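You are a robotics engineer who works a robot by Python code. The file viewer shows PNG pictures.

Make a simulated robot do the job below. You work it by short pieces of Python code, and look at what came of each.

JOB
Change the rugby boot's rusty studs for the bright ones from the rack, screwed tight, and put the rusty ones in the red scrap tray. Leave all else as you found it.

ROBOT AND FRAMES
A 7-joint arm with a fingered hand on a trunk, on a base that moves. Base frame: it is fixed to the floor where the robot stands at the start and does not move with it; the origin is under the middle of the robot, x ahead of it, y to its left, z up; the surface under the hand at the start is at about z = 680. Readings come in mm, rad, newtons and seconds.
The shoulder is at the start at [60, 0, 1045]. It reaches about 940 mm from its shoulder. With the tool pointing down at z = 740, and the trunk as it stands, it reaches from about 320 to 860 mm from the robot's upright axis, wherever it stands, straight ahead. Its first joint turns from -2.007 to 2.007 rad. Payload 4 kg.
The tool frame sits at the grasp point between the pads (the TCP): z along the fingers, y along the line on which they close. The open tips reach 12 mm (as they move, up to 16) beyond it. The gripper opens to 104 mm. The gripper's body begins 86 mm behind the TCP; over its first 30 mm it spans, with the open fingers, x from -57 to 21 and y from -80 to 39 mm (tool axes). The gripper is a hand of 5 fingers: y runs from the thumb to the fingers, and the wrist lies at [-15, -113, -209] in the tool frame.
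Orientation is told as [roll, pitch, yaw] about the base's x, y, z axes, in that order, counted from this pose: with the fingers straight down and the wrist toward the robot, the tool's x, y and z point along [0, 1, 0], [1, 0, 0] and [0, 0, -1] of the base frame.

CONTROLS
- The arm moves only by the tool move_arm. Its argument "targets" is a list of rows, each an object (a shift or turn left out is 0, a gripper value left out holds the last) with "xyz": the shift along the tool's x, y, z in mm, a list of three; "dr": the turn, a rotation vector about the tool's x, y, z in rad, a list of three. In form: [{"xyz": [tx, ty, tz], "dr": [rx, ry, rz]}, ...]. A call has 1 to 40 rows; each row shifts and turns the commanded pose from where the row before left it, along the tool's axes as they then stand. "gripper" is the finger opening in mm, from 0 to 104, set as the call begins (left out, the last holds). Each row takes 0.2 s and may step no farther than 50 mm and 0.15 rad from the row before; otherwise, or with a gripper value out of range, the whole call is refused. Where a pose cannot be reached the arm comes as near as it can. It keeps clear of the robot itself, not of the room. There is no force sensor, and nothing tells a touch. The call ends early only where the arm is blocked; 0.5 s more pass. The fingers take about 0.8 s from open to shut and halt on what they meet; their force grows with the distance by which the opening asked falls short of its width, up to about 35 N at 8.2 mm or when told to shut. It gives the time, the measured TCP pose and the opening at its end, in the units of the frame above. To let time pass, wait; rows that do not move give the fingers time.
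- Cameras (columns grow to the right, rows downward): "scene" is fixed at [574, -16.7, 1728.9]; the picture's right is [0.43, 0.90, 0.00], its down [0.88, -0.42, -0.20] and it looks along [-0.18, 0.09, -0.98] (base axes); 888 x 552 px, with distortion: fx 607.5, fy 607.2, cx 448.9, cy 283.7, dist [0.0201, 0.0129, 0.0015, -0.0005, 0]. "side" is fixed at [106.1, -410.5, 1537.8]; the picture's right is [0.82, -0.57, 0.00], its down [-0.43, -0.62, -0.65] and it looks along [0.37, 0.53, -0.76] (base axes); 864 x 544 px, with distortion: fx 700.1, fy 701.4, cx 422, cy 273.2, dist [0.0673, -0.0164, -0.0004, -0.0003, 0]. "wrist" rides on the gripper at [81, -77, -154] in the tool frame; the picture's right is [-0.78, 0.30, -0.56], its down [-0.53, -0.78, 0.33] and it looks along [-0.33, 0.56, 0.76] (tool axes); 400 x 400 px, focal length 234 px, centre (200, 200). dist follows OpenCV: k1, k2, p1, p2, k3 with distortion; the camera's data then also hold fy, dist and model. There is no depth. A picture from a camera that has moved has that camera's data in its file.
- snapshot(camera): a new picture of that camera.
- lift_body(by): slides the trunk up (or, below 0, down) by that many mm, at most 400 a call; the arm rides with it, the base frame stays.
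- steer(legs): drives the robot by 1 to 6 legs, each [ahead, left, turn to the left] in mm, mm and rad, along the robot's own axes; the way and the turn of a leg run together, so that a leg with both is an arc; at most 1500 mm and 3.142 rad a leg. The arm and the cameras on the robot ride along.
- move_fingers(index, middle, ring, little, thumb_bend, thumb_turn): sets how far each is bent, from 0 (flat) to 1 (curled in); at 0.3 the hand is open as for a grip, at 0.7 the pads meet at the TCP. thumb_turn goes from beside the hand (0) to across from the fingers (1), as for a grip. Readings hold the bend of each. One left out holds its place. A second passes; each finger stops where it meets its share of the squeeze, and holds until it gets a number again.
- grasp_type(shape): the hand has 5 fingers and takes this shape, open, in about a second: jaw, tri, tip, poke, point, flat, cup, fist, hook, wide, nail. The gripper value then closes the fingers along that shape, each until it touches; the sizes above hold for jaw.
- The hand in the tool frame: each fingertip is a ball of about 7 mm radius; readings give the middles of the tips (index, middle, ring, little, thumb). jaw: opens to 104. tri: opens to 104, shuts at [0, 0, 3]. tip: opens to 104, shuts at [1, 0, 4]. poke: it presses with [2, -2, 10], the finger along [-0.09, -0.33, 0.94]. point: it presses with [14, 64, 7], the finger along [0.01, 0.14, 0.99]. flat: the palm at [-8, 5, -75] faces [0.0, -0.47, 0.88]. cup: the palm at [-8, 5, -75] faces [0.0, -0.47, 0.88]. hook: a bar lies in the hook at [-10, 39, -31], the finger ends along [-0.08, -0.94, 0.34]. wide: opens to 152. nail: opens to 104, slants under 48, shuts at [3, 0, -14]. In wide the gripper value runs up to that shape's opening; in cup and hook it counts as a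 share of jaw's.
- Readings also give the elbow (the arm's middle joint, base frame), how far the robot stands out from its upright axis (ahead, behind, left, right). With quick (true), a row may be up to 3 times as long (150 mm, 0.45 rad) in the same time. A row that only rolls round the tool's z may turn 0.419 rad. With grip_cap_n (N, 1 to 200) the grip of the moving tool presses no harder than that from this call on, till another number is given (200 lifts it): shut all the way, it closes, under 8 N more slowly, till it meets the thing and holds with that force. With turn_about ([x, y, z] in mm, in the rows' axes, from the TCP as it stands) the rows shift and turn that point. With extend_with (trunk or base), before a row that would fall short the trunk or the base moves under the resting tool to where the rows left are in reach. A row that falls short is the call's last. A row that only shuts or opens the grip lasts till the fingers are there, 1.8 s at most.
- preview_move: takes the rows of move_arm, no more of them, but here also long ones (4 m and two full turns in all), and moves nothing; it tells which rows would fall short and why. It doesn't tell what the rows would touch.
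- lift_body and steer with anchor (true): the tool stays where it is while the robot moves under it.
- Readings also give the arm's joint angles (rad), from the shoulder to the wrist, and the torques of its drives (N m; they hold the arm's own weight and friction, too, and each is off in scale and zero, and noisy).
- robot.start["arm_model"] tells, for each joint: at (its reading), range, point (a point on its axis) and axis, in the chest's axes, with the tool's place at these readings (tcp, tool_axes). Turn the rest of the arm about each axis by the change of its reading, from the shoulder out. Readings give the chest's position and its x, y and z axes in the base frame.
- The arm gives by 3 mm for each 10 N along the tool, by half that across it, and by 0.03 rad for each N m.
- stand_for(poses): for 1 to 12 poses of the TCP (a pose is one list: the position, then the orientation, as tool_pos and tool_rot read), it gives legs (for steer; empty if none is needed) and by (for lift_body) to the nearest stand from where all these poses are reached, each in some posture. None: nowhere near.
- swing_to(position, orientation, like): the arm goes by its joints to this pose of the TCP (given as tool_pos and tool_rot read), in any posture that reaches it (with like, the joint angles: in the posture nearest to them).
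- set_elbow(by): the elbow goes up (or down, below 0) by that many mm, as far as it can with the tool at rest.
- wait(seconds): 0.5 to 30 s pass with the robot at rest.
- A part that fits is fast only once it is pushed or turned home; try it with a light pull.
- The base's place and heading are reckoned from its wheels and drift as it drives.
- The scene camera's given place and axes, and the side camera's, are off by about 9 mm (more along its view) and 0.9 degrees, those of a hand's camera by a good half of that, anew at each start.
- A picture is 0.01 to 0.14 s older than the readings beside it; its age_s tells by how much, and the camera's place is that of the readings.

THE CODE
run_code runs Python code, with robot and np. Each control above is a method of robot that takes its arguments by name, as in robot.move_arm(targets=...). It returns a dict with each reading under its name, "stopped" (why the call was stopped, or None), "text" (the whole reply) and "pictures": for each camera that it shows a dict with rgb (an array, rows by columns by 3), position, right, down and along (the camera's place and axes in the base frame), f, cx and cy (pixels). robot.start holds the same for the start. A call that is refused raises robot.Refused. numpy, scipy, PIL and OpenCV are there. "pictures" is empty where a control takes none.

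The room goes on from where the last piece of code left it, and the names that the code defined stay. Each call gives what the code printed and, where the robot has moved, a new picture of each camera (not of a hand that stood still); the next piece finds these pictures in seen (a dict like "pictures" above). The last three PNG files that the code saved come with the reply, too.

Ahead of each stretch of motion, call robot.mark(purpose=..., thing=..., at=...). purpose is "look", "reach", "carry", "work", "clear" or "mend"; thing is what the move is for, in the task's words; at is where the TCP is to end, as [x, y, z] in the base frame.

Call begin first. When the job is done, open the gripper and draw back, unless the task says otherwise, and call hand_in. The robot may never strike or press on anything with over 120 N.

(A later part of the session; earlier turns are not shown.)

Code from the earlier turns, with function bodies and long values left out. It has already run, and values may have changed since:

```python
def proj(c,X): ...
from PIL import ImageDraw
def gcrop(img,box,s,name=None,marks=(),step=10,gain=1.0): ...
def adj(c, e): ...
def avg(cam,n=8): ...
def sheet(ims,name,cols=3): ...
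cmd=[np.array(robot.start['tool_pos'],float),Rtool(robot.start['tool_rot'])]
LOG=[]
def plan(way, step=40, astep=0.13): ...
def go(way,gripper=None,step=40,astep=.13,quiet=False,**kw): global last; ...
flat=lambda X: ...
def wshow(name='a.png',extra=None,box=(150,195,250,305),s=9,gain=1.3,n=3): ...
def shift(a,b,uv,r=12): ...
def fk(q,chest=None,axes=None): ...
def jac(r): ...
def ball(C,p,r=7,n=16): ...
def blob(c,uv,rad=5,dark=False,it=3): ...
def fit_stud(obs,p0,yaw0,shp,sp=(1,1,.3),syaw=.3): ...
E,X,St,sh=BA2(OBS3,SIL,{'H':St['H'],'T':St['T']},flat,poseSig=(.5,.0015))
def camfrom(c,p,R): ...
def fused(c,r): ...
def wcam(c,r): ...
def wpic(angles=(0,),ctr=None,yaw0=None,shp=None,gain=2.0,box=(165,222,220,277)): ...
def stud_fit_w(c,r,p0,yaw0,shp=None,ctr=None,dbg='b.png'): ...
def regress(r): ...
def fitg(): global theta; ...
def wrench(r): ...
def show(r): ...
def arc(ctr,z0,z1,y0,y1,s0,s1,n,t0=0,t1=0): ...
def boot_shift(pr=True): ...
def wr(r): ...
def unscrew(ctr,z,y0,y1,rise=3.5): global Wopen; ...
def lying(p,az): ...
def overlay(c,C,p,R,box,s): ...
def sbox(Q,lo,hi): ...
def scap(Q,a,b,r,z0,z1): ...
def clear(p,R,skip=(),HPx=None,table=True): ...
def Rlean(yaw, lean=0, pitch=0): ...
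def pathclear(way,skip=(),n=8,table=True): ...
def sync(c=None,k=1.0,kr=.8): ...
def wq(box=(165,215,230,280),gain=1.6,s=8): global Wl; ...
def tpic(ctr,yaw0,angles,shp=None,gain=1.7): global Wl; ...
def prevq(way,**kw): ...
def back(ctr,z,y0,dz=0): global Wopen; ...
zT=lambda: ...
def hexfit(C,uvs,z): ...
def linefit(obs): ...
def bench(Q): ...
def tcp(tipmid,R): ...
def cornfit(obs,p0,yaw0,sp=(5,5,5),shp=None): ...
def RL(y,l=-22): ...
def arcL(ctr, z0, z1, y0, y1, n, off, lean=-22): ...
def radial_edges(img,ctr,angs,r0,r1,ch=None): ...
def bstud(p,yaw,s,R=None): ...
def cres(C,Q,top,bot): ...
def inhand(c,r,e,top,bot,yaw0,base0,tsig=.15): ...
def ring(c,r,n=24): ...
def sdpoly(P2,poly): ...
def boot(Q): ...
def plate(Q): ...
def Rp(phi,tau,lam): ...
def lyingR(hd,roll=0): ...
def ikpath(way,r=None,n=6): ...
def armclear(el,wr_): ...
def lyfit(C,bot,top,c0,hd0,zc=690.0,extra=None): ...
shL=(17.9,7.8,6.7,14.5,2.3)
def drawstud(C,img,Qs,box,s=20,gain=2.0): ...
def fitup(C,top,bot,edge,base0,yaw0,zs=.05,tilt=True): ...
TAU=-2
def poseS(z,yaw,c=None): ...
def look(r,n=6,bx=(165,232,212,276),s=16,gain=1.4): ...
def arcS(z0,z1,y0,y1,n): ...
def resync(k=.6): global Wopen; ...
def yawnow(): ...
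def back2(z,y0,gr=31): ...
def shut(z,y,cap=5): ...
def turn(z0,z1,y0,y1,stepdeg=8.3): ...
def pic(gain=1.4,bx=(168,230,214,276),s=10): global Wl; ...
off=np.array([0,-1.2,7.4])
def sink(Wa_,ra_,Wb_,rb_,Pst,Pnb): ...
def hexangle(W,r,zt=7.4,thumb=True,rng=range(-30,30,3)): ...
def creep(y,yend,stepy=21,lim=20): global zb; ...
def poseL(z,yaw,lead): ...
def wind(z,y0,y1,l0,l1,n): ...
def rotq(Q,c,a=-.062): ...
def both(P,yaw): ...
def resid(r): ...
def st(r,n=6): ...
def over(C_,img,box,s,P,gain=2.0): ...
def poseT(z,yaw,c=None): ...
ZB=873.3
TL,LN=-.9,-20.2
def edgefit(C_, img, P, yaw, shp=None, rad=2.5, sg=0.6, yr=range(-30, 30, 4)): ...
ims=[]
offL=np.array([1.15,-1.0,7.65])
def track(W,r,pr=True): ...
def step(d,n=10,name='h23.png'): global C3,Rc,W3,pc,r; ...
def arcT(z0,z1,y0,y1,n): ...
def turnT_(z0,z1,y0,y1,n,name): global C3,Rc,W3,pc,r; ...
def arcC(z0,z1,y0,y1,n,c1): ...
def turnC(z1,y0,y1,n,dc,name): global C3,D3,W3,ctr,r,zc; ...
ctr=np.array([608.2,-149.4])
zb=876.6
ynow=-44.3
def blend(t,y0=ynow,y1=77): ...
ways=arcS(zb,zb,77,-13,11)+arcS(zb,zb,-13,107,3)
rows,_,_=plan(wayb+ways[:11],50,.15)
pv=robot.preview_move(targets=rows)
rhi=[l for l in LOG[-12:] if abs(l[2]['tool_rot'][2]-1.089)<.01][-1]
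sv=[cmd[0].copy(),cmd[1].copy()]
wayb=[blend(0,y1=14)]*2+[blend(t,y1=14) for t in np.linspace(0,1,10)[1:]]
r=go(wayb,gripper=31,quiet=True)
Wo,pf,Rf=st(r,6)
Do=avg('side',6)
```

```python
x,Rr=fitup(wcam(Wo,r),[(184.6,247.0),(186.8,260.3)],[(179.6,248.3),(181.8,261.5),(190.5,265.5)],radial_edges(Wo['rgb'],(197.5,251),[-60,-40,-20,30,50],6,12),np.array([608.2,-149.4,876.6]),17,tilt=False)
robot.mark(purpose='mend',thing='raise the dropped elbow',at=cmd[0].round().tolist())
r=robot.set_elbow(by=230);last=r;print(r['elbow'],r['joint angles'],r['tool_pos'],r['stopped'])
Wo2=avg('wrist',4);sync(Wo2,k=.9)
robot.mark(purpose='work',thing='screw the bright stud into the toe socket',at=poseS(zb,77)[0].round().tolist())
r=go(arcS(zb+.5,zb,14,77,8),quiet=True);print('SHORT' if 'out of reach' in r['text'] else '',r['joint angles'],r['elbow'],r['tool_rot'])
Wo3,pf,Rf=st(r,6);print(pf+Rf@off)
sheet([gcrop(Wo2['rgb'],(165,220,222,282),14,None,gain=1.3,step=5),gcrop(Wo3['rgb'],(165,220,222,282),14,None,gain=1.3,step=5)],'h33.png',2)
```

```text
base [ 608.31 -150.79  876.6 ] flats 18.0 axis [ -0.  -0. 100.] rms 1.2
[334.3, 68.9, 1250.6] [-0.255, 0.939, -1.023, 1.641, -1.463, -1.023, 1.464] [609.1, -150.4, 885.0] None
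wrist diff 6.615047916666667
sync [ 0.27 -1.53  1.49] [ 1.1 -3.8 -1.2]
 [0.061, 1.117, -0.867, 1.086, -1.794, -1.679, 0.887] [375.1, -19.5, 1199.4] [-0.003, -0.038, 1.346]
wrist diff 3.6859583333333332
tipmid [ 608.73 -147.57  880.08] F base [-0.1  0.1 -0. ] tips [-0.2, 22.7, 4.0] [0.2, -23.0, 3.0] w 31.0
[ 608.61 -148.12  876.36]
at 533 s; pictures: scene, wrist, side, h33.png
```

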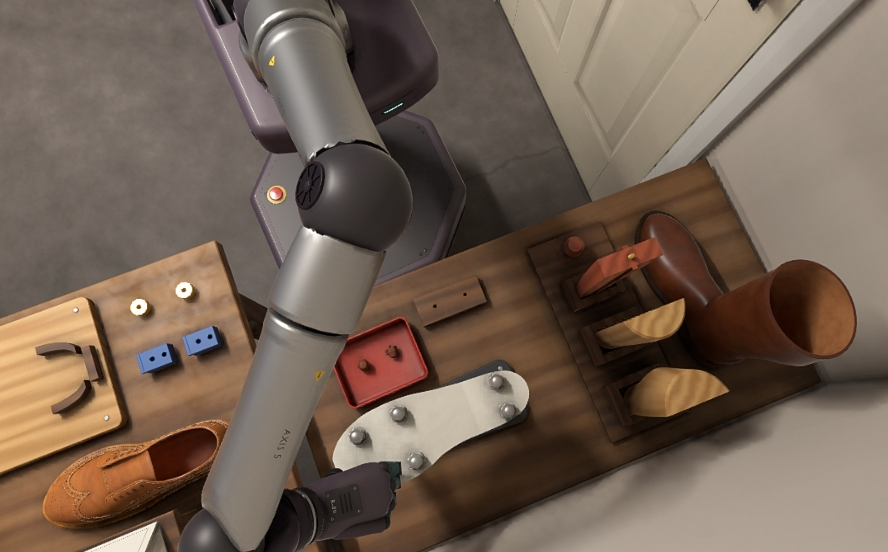

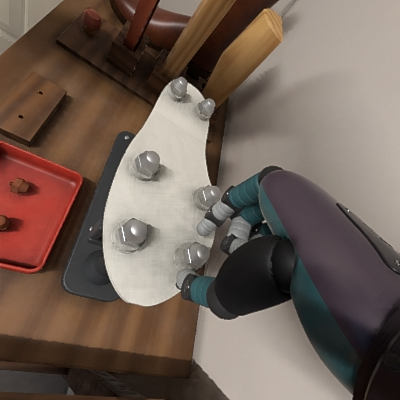

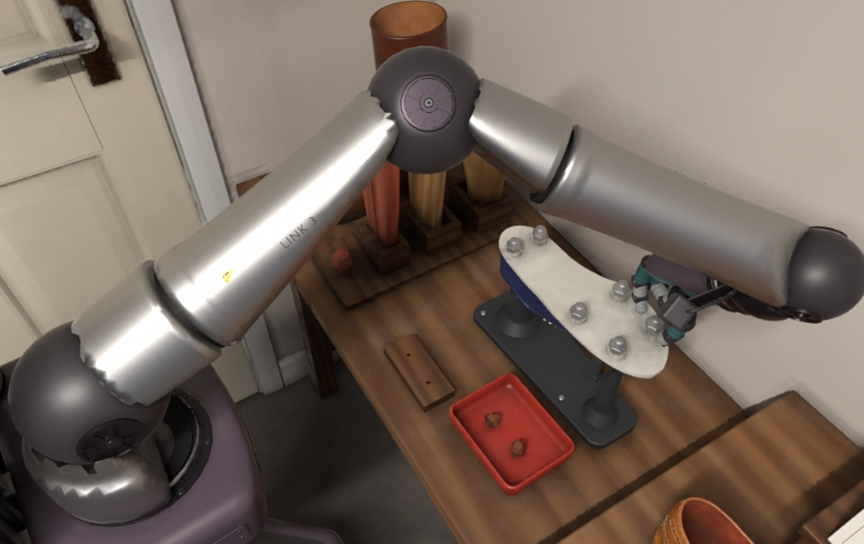

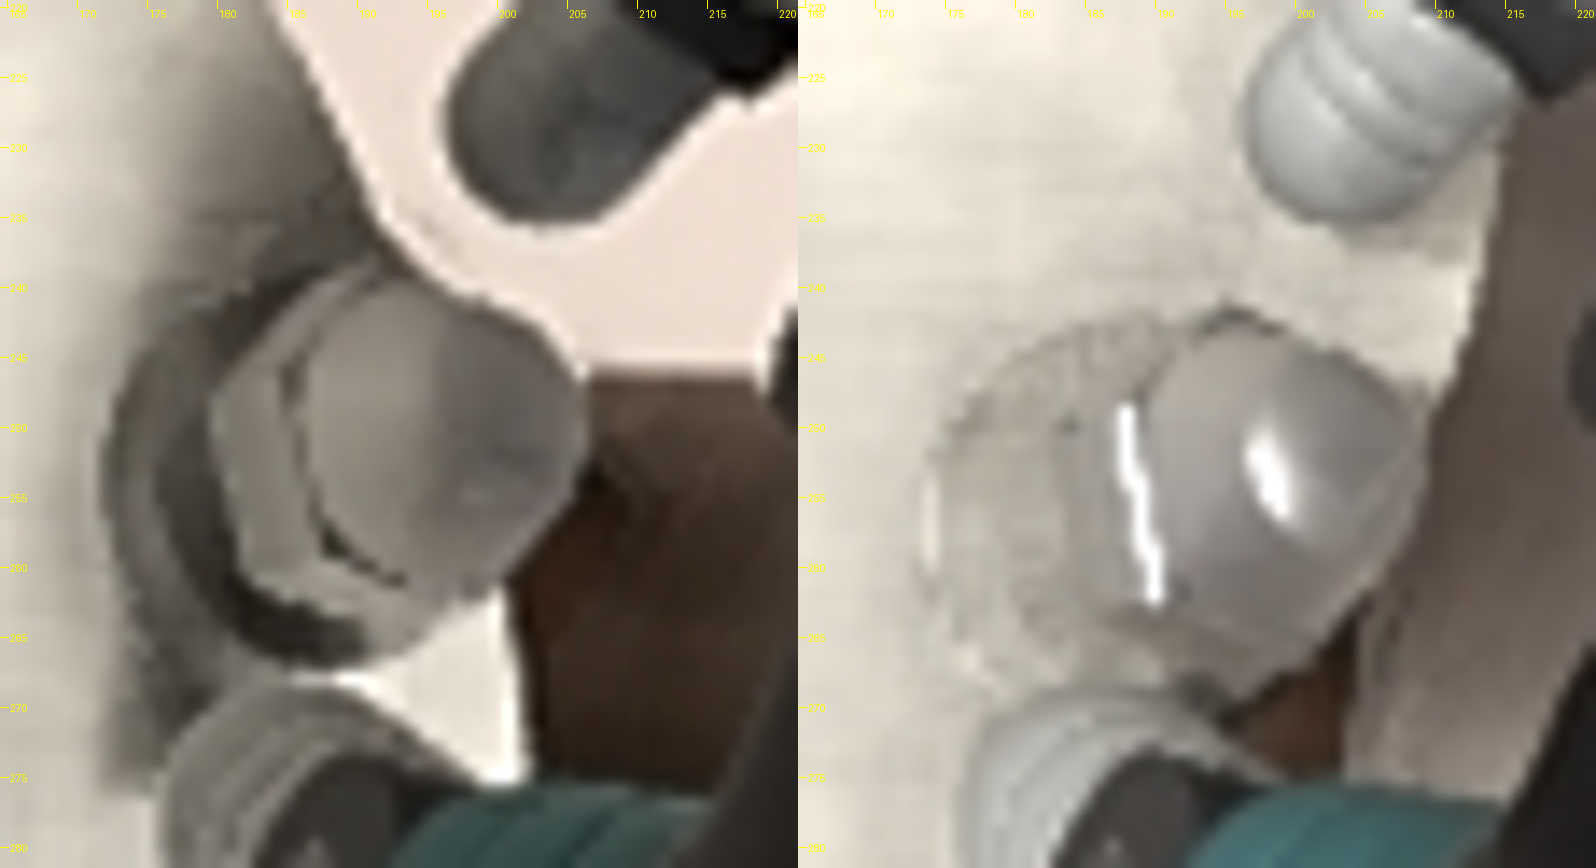

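```python
C77=wcam(Wo3,r);D77=avg('side',8);Cd=adj(D77,E['side'])
r14=[l[2] for l in LOG if abs(l[2]['tool_rot'][2]-.244)<.003][-1];C14=wcam(Wo,r14)
for z in (875,876.5,878):
    print(z,[edgefit(C_,im,np.array([608.3,-150.3,z]),18,rad=2,yr=range(-4,5,4)) for C_,im in ((C14,Wo['rgb']),(C77,Wo3['rgb']),(Cd,D77['rgb']))])
```

```text
side diff 0.8347361224582426
875 [(array([ 609.48, -150.94,   20.37]), np.float64(0.5614447916666236)), (array([ 610.28, -150.16,   20.59]), np.float64(0.4039736016012084)), (array([ 608.02, -149.24,   19.6 ]), np.float64(0.2805376477573757))]
876.5 [(array([ 608.59, -150.37,   20.94]), np.float64(0.5661264551353649)), (array([ 609.33, -150.67,   20.4 ]), np.float64(0.40927876265710045)), (array([ 606.85, -149.86,   19.59]), np.float64(0.28177191328473333))]
878 [(array([ 607.68, -149.82,   20.88]), np.float64(0.5679432367356927)), (array([ 608.37, -151.13,   21.26]), np.float64(0.40951176583327026)), (array([ 605.76, -150.4 ,   19.57]), np.float64(0.28291142715963263))]
at 533 s; pictures: none, as the robot has not moved
```

```python
ctr=np.array([608.9,-150.5]);zb=876.3
print(resync())
r=go([poseS(zb,80)],quiet=True)
r=shut(zb,80);print(r['fingertips'][0],r['fingertips'][4],wr(r)[0].round(1))
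i0=pic(s=14,bx=(168,226,216,278))
r=turn(zb,zb-.25,80,-28);zb-=.25;print(r['joint angles'],r['elbow'])
We=avg('wrist',6);De=avg('side',6);print(hexangle(We,r))
pf,Rf=fused(We,r);print(pf+Rf@off)
def sidegap(D):
    Cd=adj(D,E['side']);a=edgefit(Cd,D['rgb'],np.array([553.5,-146.3,ZB]),24,rad=1,yr=[0])[0];b=edgefit(Cd,D['rgb'],np.array([551.3,-84.7,ZB]),24,rad=1,yr=[0])[0]
    sh_=(a[:2]-[553.52,-146.34]+b[:2]-[551.33,-84.68])/2
    s_,sc_=edgefit(Cd,D['rgb'],np.array([608.6,-149,ZB]),30,rad=2,yr=range(-30,30,6));d=s_[:2]-sh_-[607.56,-149.47]
    return 'boot shift',sh_.round(2),'gap %.2f side %.2f flats %.0f score %.2f'%(d@[.887,.462]/.85,d@[-.462,.887],s_[2]%60,sc_)
print(sidegap(D77),sidegap(De))
sheet([i0,gcrop(We['rgb'],(168,226,216,278),14,None,gain=1.4,step=5),gcrop(De['rgb'],(632,305,676,345),16,None,gain=1.1,step=5)],'h34.png',3)
```

```text
[ 0.39  1.26 -0.24]
[-0.2, 14.2, 4.5] [0.1, -15.6, 2.8] [ 0.8  1.3 -0.9]
  turn to -28 tips [0.3, 14.1, 3.6] [0.1, -13.9, 3.3] F [-2.8  2.1  2.7] Tz -0.06 t 538.9  
[-0.536, 0.977, -1.152, 1.747, -1.597, -0.572, 2.299] [310.7, 146.3, 1240.2]
wrist diff 6.6238729166666666
side diff 0.8329709343228032
(3, np.float64(-24.8), np.float64(0.078), np.float64(0.5), np.float64(-1.0), [6, 9, 12])
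[ 609.39 -149.27  876.27]
('boot shift', array([-0.05,  0.56]), 'gap 2.01 side -0.59 flats 20 score 0.28') ('boot shift', array([0.55, 0.39]), 'gap 0.23 side 1.04 flats 45 score 0.23')
at 539 s; pictures: scene, wrist, side
```

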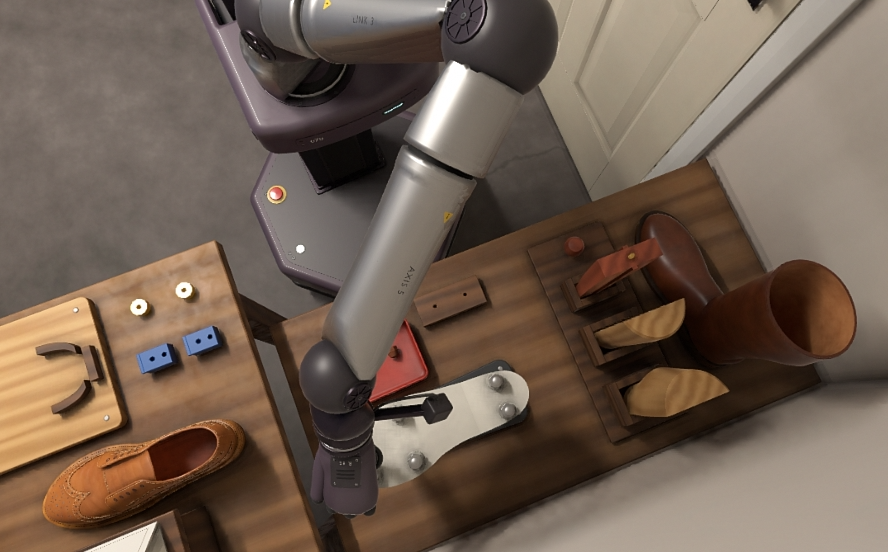

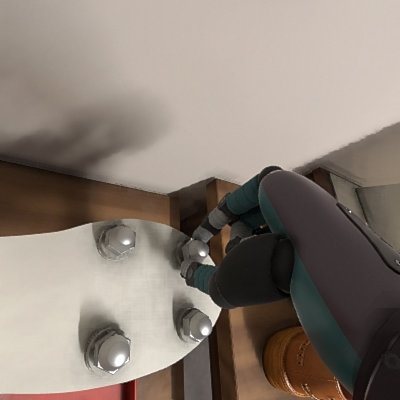

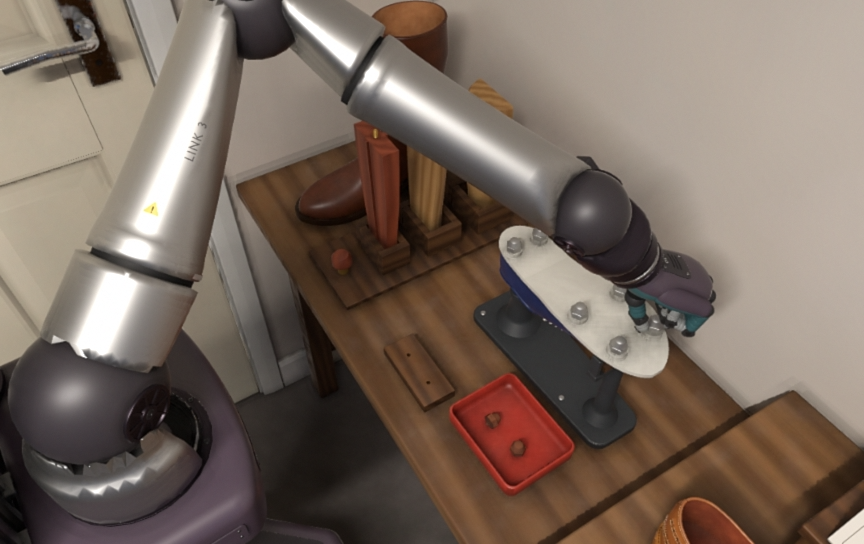

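```python
TOT=106+108;recs=[]
def stroke1(y0=92,y1=-28,dz=.27):
    global zb,TOT,r
    r=back2(zb,y0);Wo_=avg('wrist',4);Do_=avg('side',4);ro=r
    print('  open:',hexangle(Wo_,r,thumb=False),sidegap(Do_))
    r=shut(zb,y0);r=turn(zb,zb-dz,y0,y1);zb-=dz;TOT+=y0-y1
    We_=avg('wrist',4);a=hexangle(We_,r);pf,Rf=fused(We_,r);print('  end:',a,(pf+Rf@off).round(1),'total',TOT,'elbow',r['elbow'])
    recs.append((Wo_,Do_,ro,We_,r));return a[0]
import io,contextlib
_avg=avg
def avg(cam,n=8):
    with contextlib.redirect_stdout(io.StringIO()): return _avg(cam,n)
for i in range(3):
    if abs(stroke1())>15: break
def showrecs(k,name):
    rr=recs[-k:];sheet([gcrop(x[0]['rgb'],(168,226,216,278),11,None,gain=1.2,step=5) for x in rr]+[gcrop(x[3]['rgb'],(168,226,216,278),11,None,gain=1.5,step=5) for x in rr]+[gcrop(x[1]['rgb'],(636,308,672,344),14,None,gain=1.1,step=5) for x in rr],name,len(rr))
showrecs(3,'h35.png')
```

```text
back: drift [ 1.8 -0.2  2.1] t 543.5
  open: (6, np.float64(98.2), np.float64(0.06), np.float64(-1.0), np.float64(0.0), [3, 0, 9]) ('boot shift', array([0.58, 0.41]), 'gap 1.81 side 0.13 flats 34 score 0.29')
  turn to -28 tips [1.0, 14.0, 4.1] [0.5, -14.2, 4.1] F [-4.3  3.2  4.1] Tz -0.05 t 548.0  
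  end: (6, np.float64(-22.1), np.float64(0.084), np.float64(2.0), np.float64(-1.5), [3, 0, 9]) [ 608.7 -147.8  874.4] total 334 elbow [307.1, 144.9, 1244.9]
back: drift [-1.1 -0.4  0.6] t 552.4
  open: (3, np.float64(95.3), np.float64(0.06), np.float64(2.0), np.float64(1.5), [6, 0, -3]) ('boot shift', array([0.66, 0.4 ]), 'gap 1.54 side 0.14 flats 34 score 0.31')
  turn to -28 tips [1.4, 11.4, 4.6] [1.4, -16.6, 3.2] F [-2.4  0.2  3.1] Tz 0.06 t 557.4  
  end: (6, np.float64(-22.0), np.float64(0.076), np.float64(1.0), np.float64(1.0), [9, 3, 12]) [ 609.3 -148.9  876. ] total 454 elbow [306.7, 141.0, 1245.5]
back: drift [ 1.2 -0.4  0.3] t 562.5
  open: (6, np.float64(98.0), np.float64(0.051), np.float64(-0.5), np.float64(-0.5), [3, 9, 0]) ('boot shift', array([-0.63,  0.48]), 'gap 1.06 side -0.10 flats 37 score 0.26')
  turn to -28 tips [-0.1, 13.5, 4.3] [1.0, -16.0, 3.2] F [-1.  -2.   1.4] Tz -0.08 t 567.0  
  end: (9, np.float64(-19.3), np.float64(0.077), np.float64(0.5), np.float64(0.5), [3, 6, 12]) [ 608.3 -148.9  876. ] total 574 elbow [307.0, 140.3, 1254.6]
at 567 s; pictures: scene, wrist, side, h35.png
```

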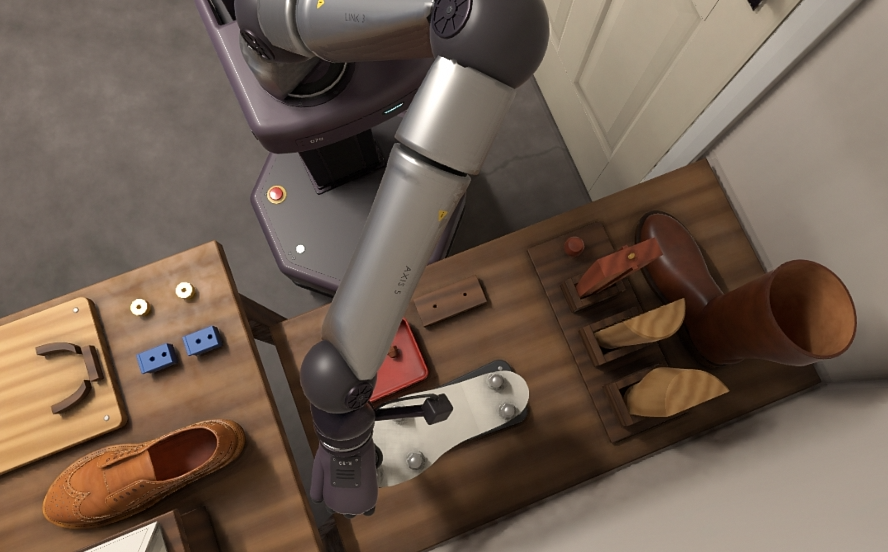

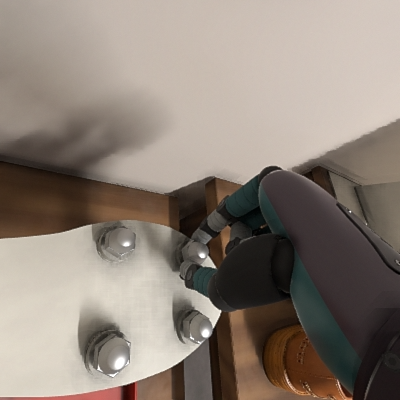

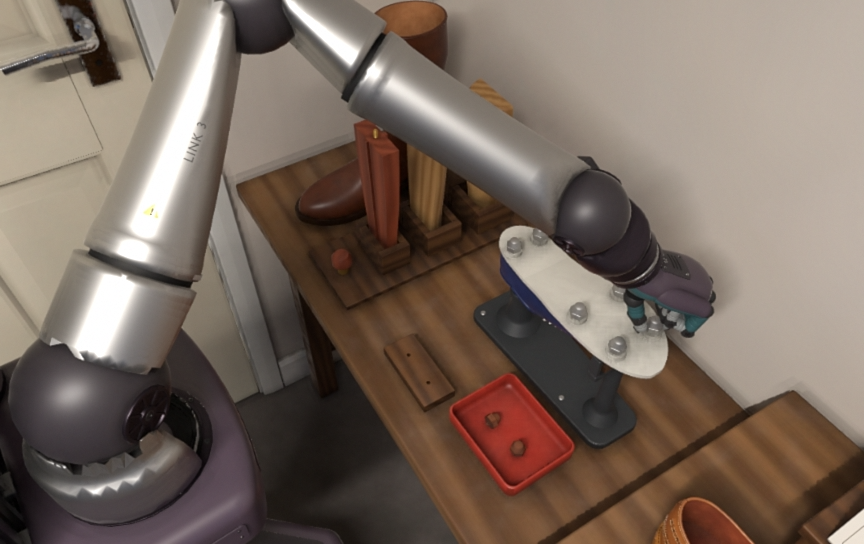

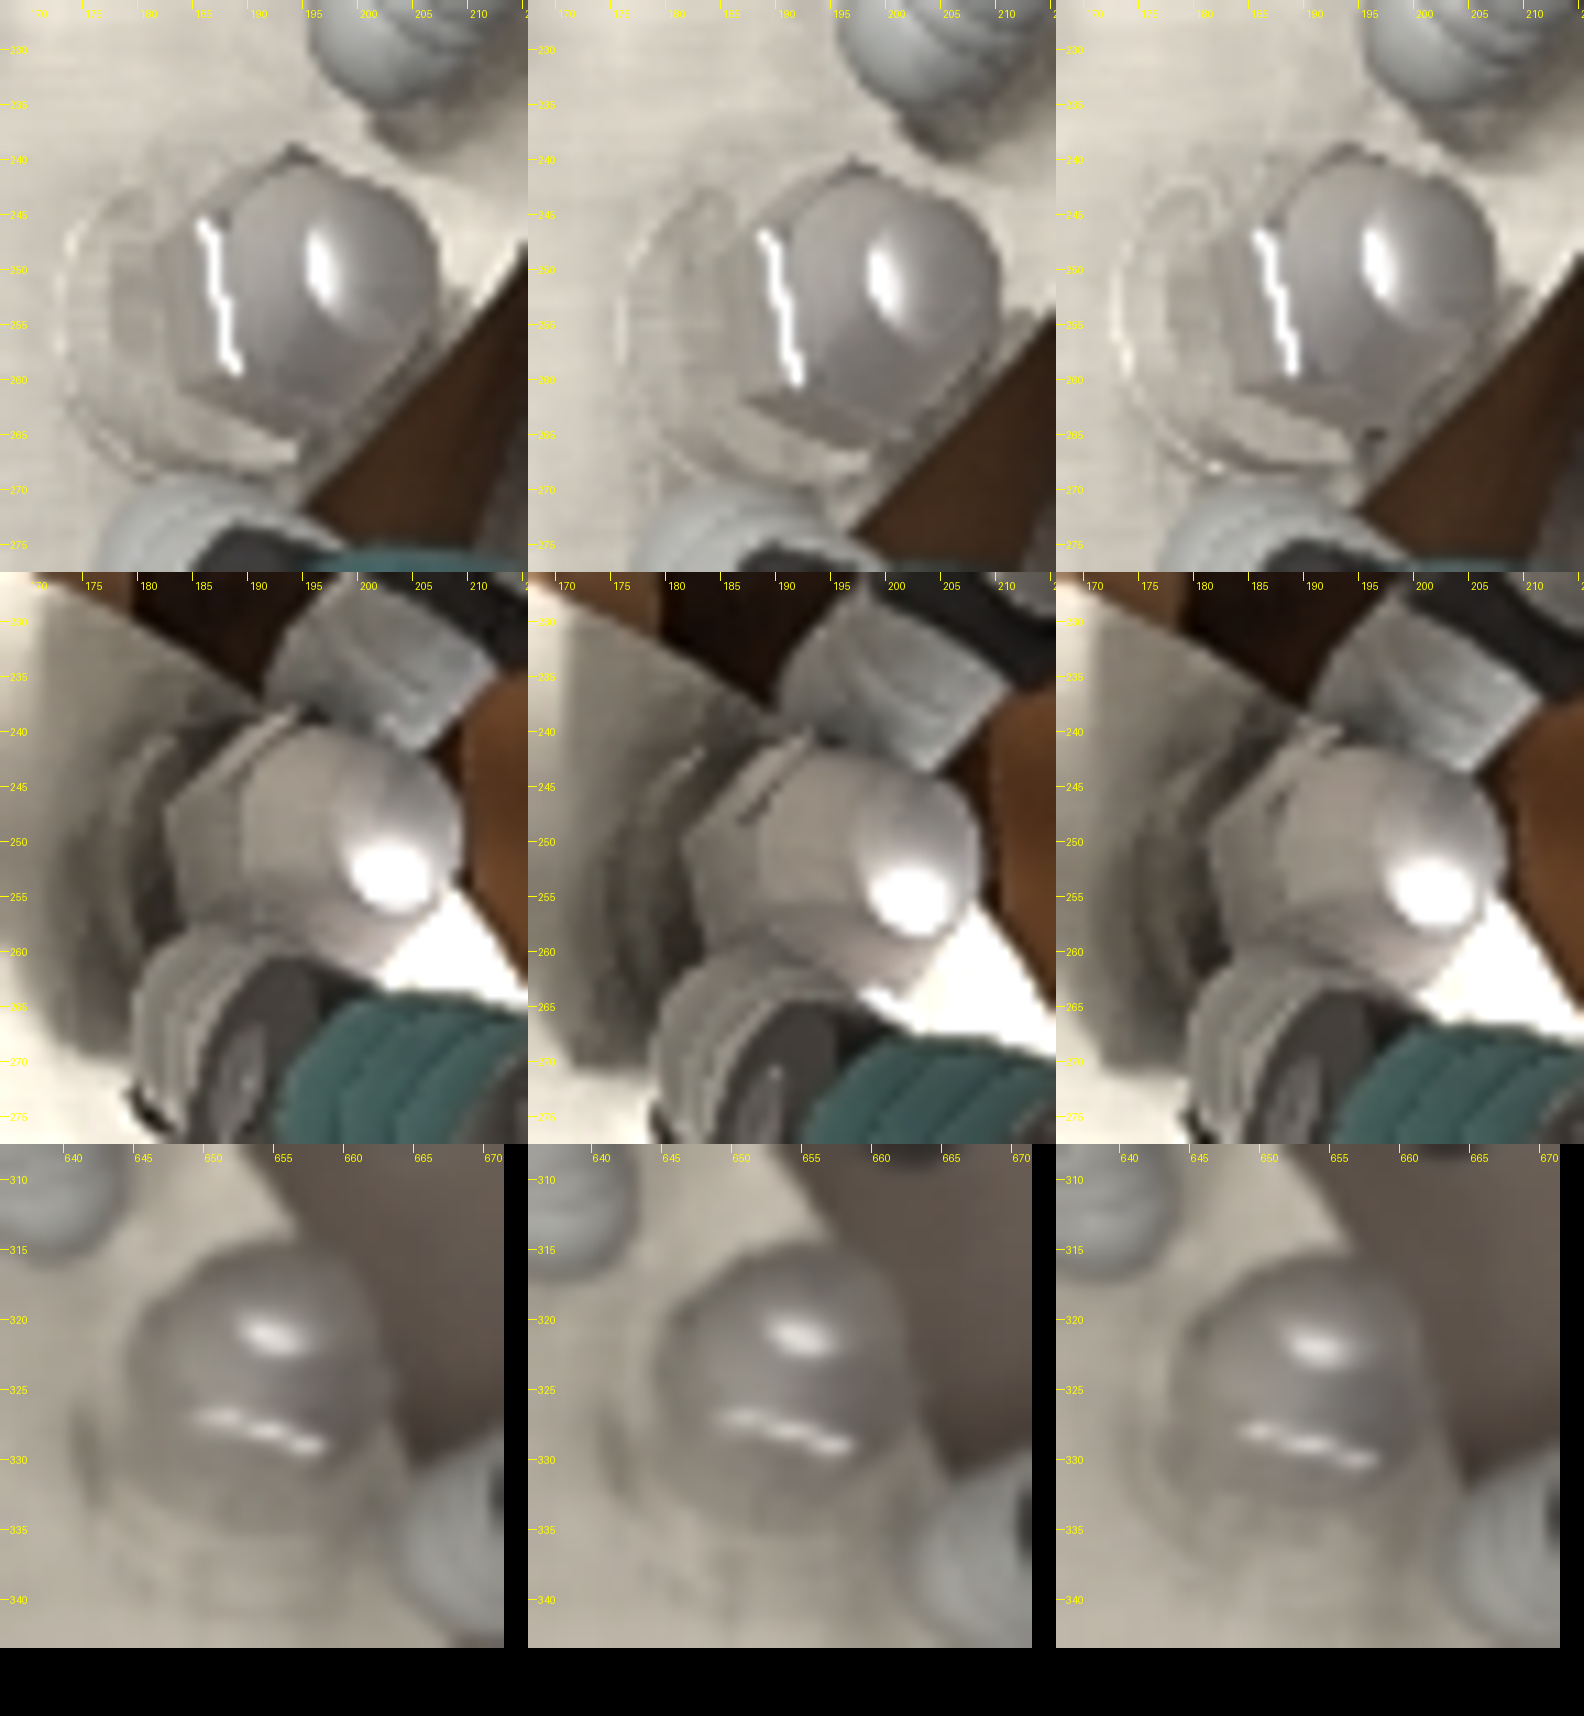

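```python
def gapview(W,r_,P0,yaw,gaps=(0,1,2),hw=22,s=14,gain=1.3):
    C_=wcam(W,r_);x_,sc_=edgefit(C_,W['rgb'],np.array(P0,float),yaw,rad=2,yr=range(-12,13,6));P=np.r_[x_[:2],P0[2]]
    u=proj(C_,P+[0,0,3])[0].round().astype(int);bx=(u[0]-hw,u[1]-hw,u[0]+hw,u[1]+hw)
    g=W['rgb'].astype(float);lo,hi=np.percentile(g[bx[1]:bx[3],bx[0]:bx[2]],[2,90]);g=np.clip((g-lo)/(hi-lo)*255,0,255).astype(np.uint8)
    im=drawstud(C_,g,[bstud(P,np.radians(x_[2]),shL)],bx,s,1.);d=ImageDraw.Draw(im)
    for gp,col in zip(gaps,('red','yellow','blue')):
        for q in (proj(C_,ring(P-[0,0,gp],11.9,36))-bx[:2]+.5)*s: d.ellipse([q[0]-2,q[1]-2,q[0]+2,q[1]+2],fill=col)
    print(x_.round(1),round(sc_,2));return im
We=avg('wrist',12)
sheet([gapview(We,r,[608.7,-150,875.2],38),gapview(We,r,[554.5,-146.5,873.8],25),gapview(We,r,[617.5,-89,873.8],25),gapview(recs[-1][0],recs[-1][2],[608.7,-150,875.5],38),gapview(recs[-1][0],recs[-1][2],[554.5,-146.5,873.8],25),gapview(Wo,r14,[608.7,-150,876.4],20)],'h36.png',3)
```

```text
[ 607.2 -149.1   39.8] 0.4
[ 553.8 -145.    23.9] 0.56
[615.5 -87.   23.5] 0.3
[ 609.7 -151.4   38.3] 0.34
[ 555.9 -147.6   25.2] 0.45
[ 608.7 -150.4   21. ] 0.57
at 567 s; pictures: h36.png
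```

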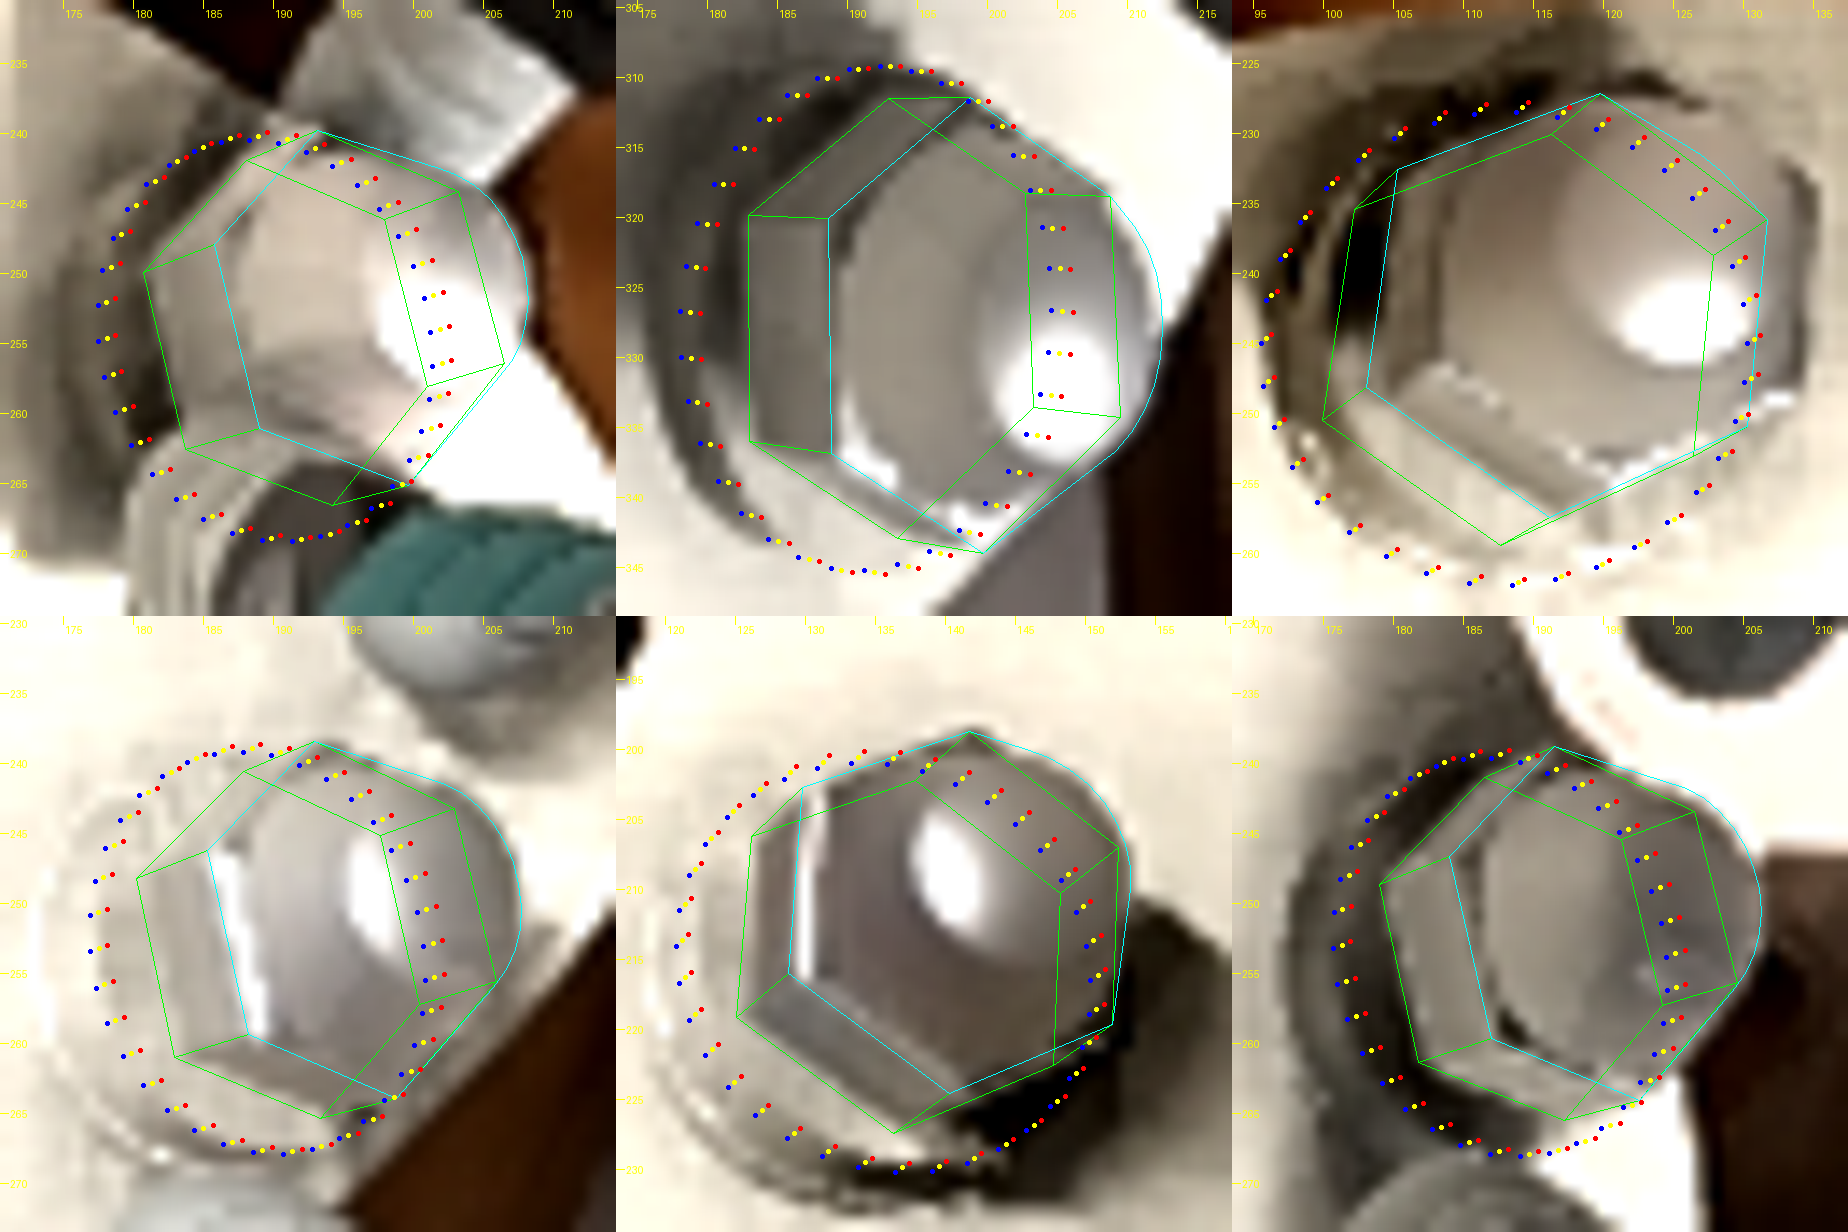

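```python
ctr=np.array([608.7,-150.4])
for i in range(3):
    if abs(stroke1(94,-26))>15: break
showrecs(3,'h37.png')
```

```text
back: drift [-1.1  0.2 -0.5] t 571.5
  open: (6, np.float64(99.7), np.float64(0.058), np.float64(0.5), np.float64(1.0), [3, 0, 9]) ('boot shift', array([-0.79,  0.56]), 'gap 0.64 side -0.18 flats 37 score 0.26')
  turn to -26 tips [0.8, 13.3, 4.1] [0.9, -16.2, 3.7] F [ 2.1  0.8 -1.1] Tz -0.16 t 576.0  
  end: (3, np.float64(-23.1), np.float64(0.08), np.float64(-0.5), np.float64(1.0), [6, 9, 12]) [ 610.1 -150.1  875.6] total 694 elbow [304.1, 131.0, 1255.5]
back: drift [1.2 1.2 2.4] t 580.5
  open: (6, np.float64(99.8), np.float64(0.041), np.float64(-2.0), np.float64(1.0), [9, 3, 12]) ('boot shift', array([-0.22,  0.58]), 'gap 0.58 side -0.15 flats 36 score 0.29')
  turn to -26 tips [1.2, 14.2, 4.8] [0.9, -15.2, 2.5] F [-1.9  2.5  1. ] Tz 0.09 t 585.5  
  end: (3, np.float64(-22.9), np.float64(0.076), np.float64(0.5), np.float64(-1.0), [6, 9, 0]) [ 609.1 -149.7  874.9] total 814 elbow [306.9, 128.9, 1260.0]
back: drift [ 1.3 -0.2  0.1] t 590.6
  open: (9, np.float64(102.8), np.float64(0.055), np.float64(0.0), np.float64(0.5), [6, 3, 0]) ('boot shift', array([-0.6 ,  0.57]), 'gap 0.22 side -0.29 flats 42 score 0.25')
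  turn to -26 tips [0.9, 13.9, 4.2] [0.6, -16.3, 2.1] F [-1.3  2.4  2. ] Tz 0.12 t 595.7  
  end: (3, np.float64(-22.8), np.float64(0.074), np.float64(1.0), np.float64(0.0), [6, 9, 12]) [ 609.  -149.2  875.8] total 934 elbow [303.5, 123.2, 1262.1]
at 596 s; pictures: scene, wrist, side, h37.png
```

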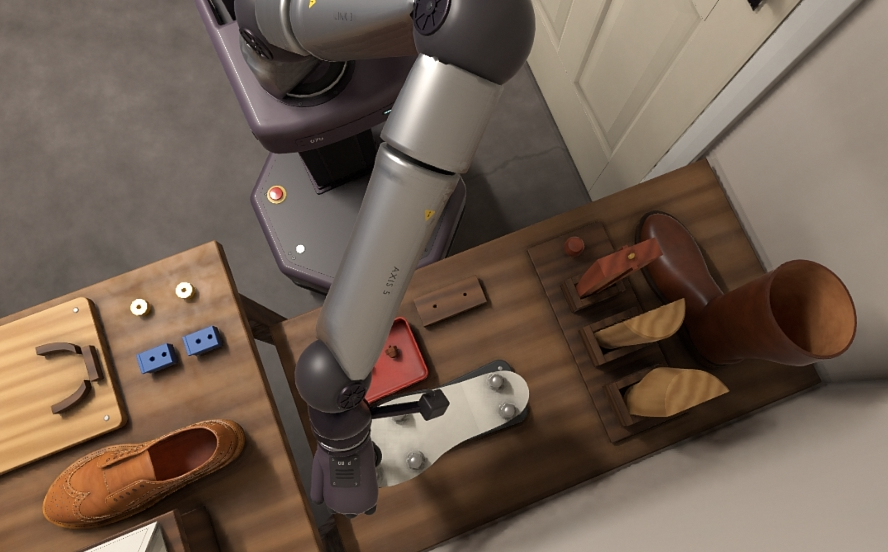

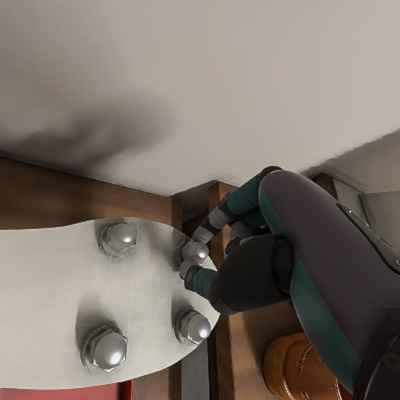

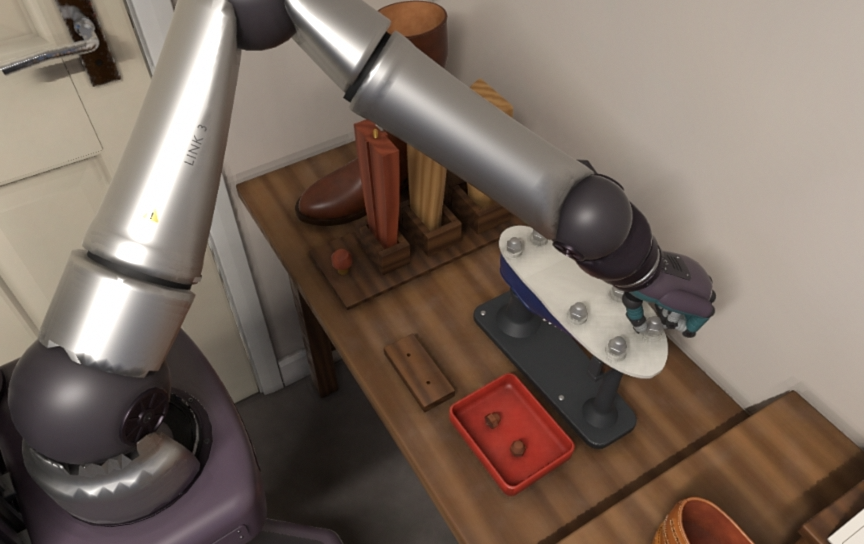

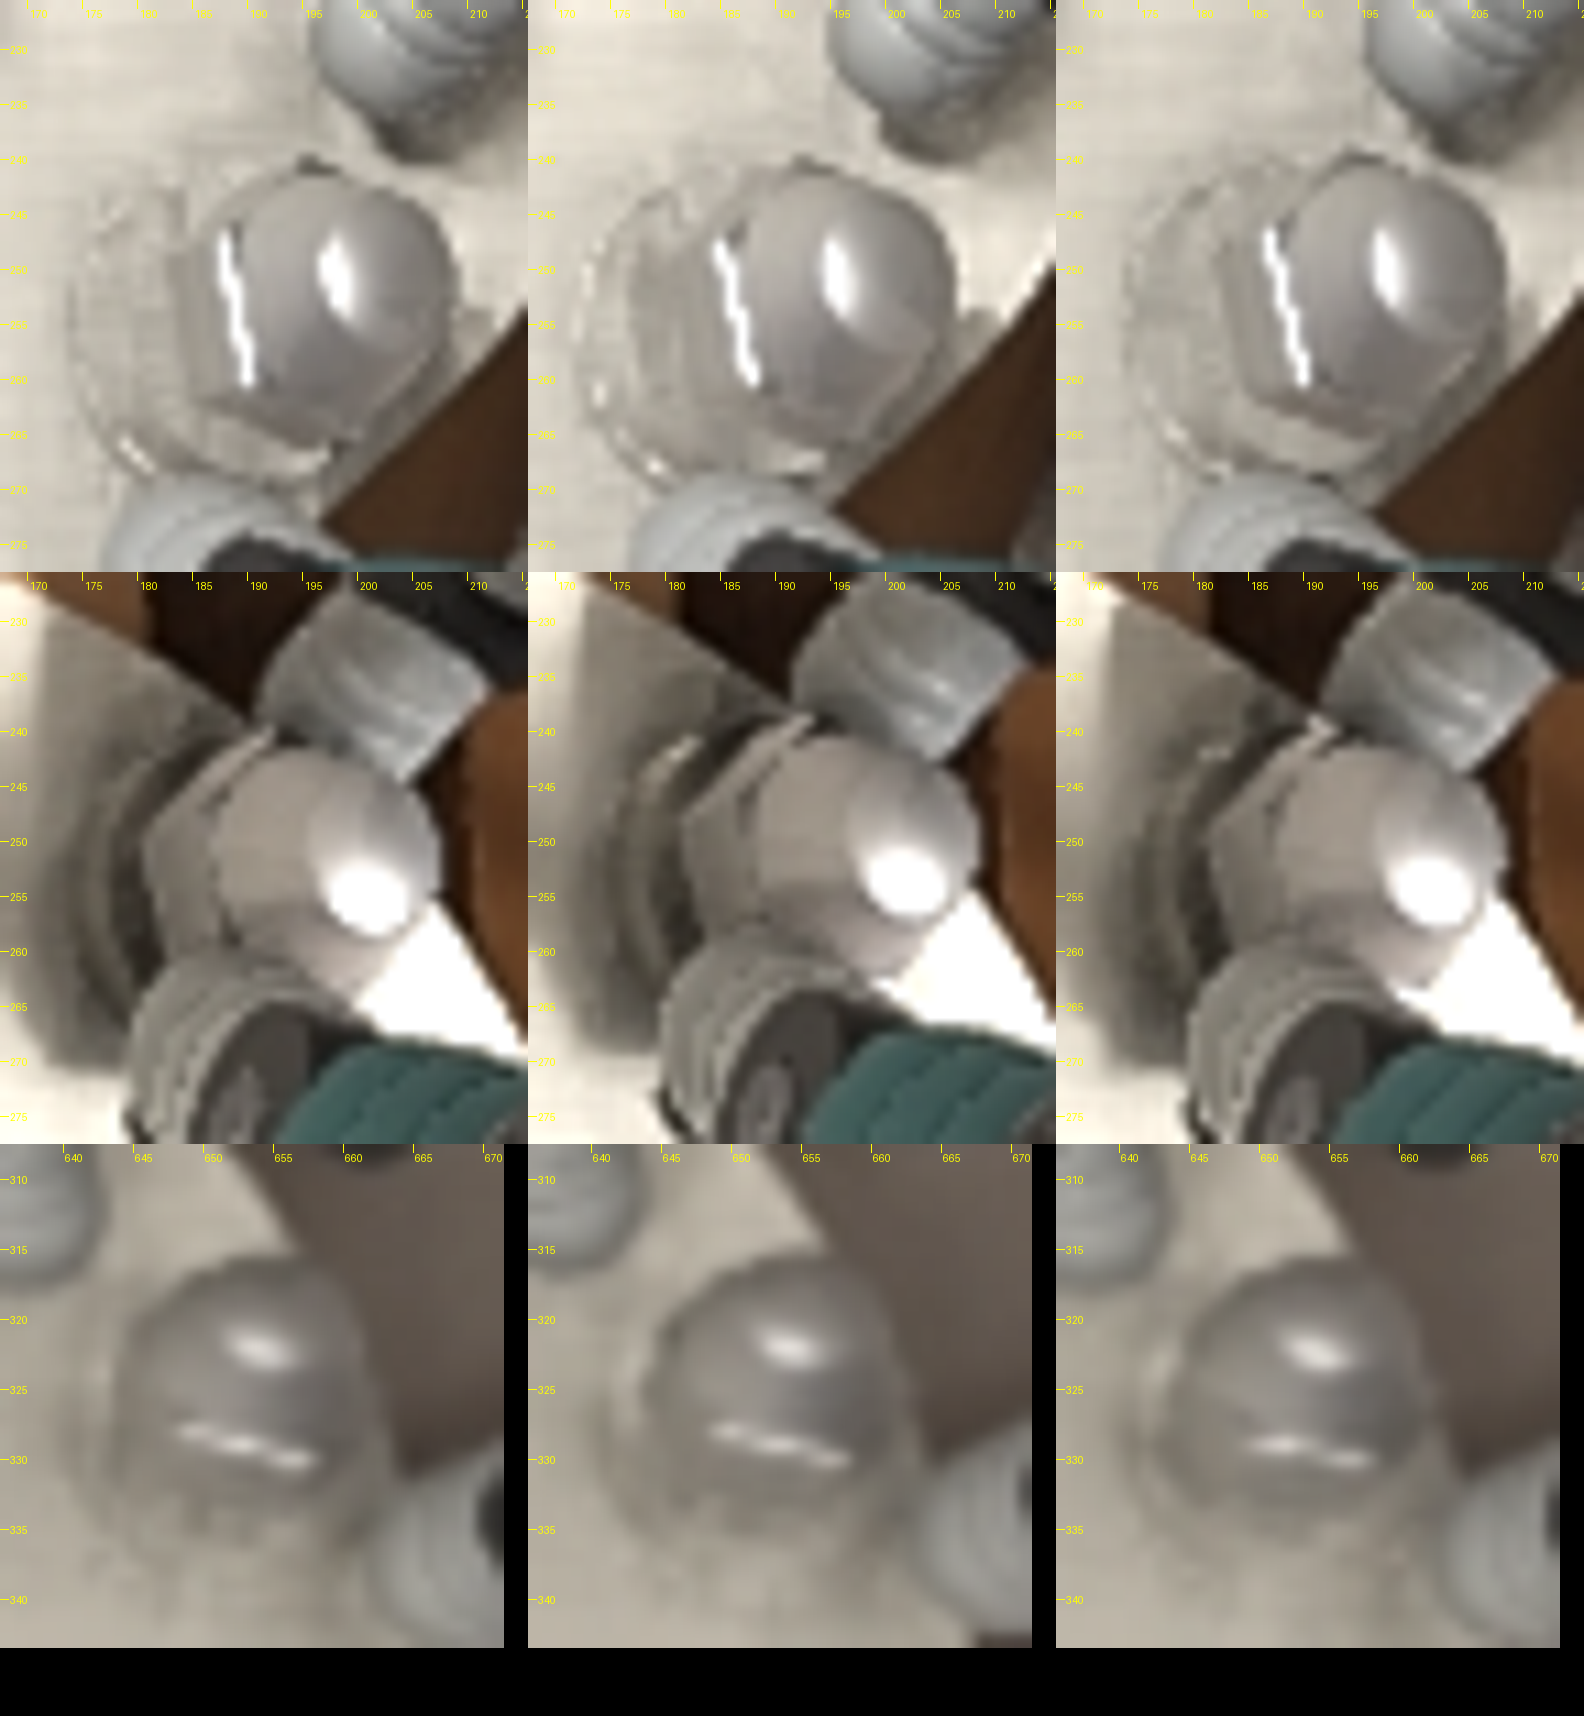

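```python
def stroke2(y0,stops):
    global zb,TOT,r,ynow
    r=back2(zb,y0);Wo_=avg('wrist',4);Do_=avg('side',4);ro=r
    print('  open:',hexangle(Wo_,r,thumb=False),sidegap(Do_))
    r=shut(zb,y0);y=y0
    for y1 in stops:
        dz=(y-y1)/360*.8;r=turn(zb,zb-dz,y,y1);zb-=dz;TOT+=y-y1;y=y1;ynow=y
        We_=avg('wrist',4);a=hexangle(We_,r,rng=range(-9,48,3));pf,Rf=fused(We_,r);print('   lag',a[0],a[2:],(pf+Rf@off).round(1),'total',TOT,'elbow',r['elbow'])
        ims.append(gcrop(We_['rgb'],(168,226,216,278),10,None,gain=1.4,step=5))
        if a[0]>14 or a[0]<-6: return True
    return False
ims=[]
seat=stroke2(94,[80,24,-36])
if not seat: seat=stroke2(84,[24,-36])
print(seat);sheet(ims,'h38.png',3)
```

```text
back: drift [-0.1 -0.4  1.8] t 600.8
  open: (9, np.float64(103.2), np.float64(0.054), np.float64(0.0), np.float64(0.5), [6, 12, 3]) ('boot shift', array([-0.84,  0.65]), 'gap -0.06 side -0.06 flats 42 score 0.30')
  turn to 80 tips [0.9, 12.7, 3.9] [-1.5, -16.0, 2.1] F [ 0.8 -1.7 -0.4] Tz -0.03 t 602.8  
   lag 12 (np.float64(0.054), np.float64(1.0), np.float64(1.0), [9, 6, 3]) [ 608.9 -149.4  873.5] total 948 elbow [366.6, -39.0, 1207.2]
  turn to 24 tips [0.9, 12.7, 3.9] [-1.3, -16.2, 3.3] F [ 1.3 -2.9 -0.7] Tz -0.11 t 604.8  
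   lag 9 (np.float64(0.051), np.float64(1.5), np.float64(0.0), [30, 12, 15]) [ 608.5 -149.2  874.5] total 1004 elbow [325.8, 29.4, 1265.5]
  turn to -36 tips [0.1, 14.0, 3.5] [-0.4, -16.0, 2.8] F [ 0.5 -2.8 -0.4] Tz -0.12 t 607.1  
   lag 6 (np.float64(0.082), np.float64(1.0), np.float64(-0.5), [3, 9, 12]) [ 607.9 -149.   875.5] total 1064 elbow [303.2, 152.5, 1239.4]
back: drift [-1.   1.   0.5] t 611.5
  open: (9, np.float64(93.2), np.float64(0.052), np.float64(2.0), np.float64(1.5), [12, 6, 15]) ('boot shift', array([-0.84,  0.66]), 'gap -0.25 side -0.17 flats 34 score 0.34')
  turn to 24 tips [0.9, 13.7, 4.0] [0.6, -15.8, 3.2] F [-0.8 -0.5 -0.8] Tz -0.11 t 614.6  
   lag 24 (np.float64(0.052), np.float64(1.0), np.float64(1.5), [30, 27, 9]) [ 608.1 -149.2  873.4] total 1124 elbow [328.5, 23.4, 1271.5]
True
at 615 s; pictures: scene, wrist, side, h38.png
```

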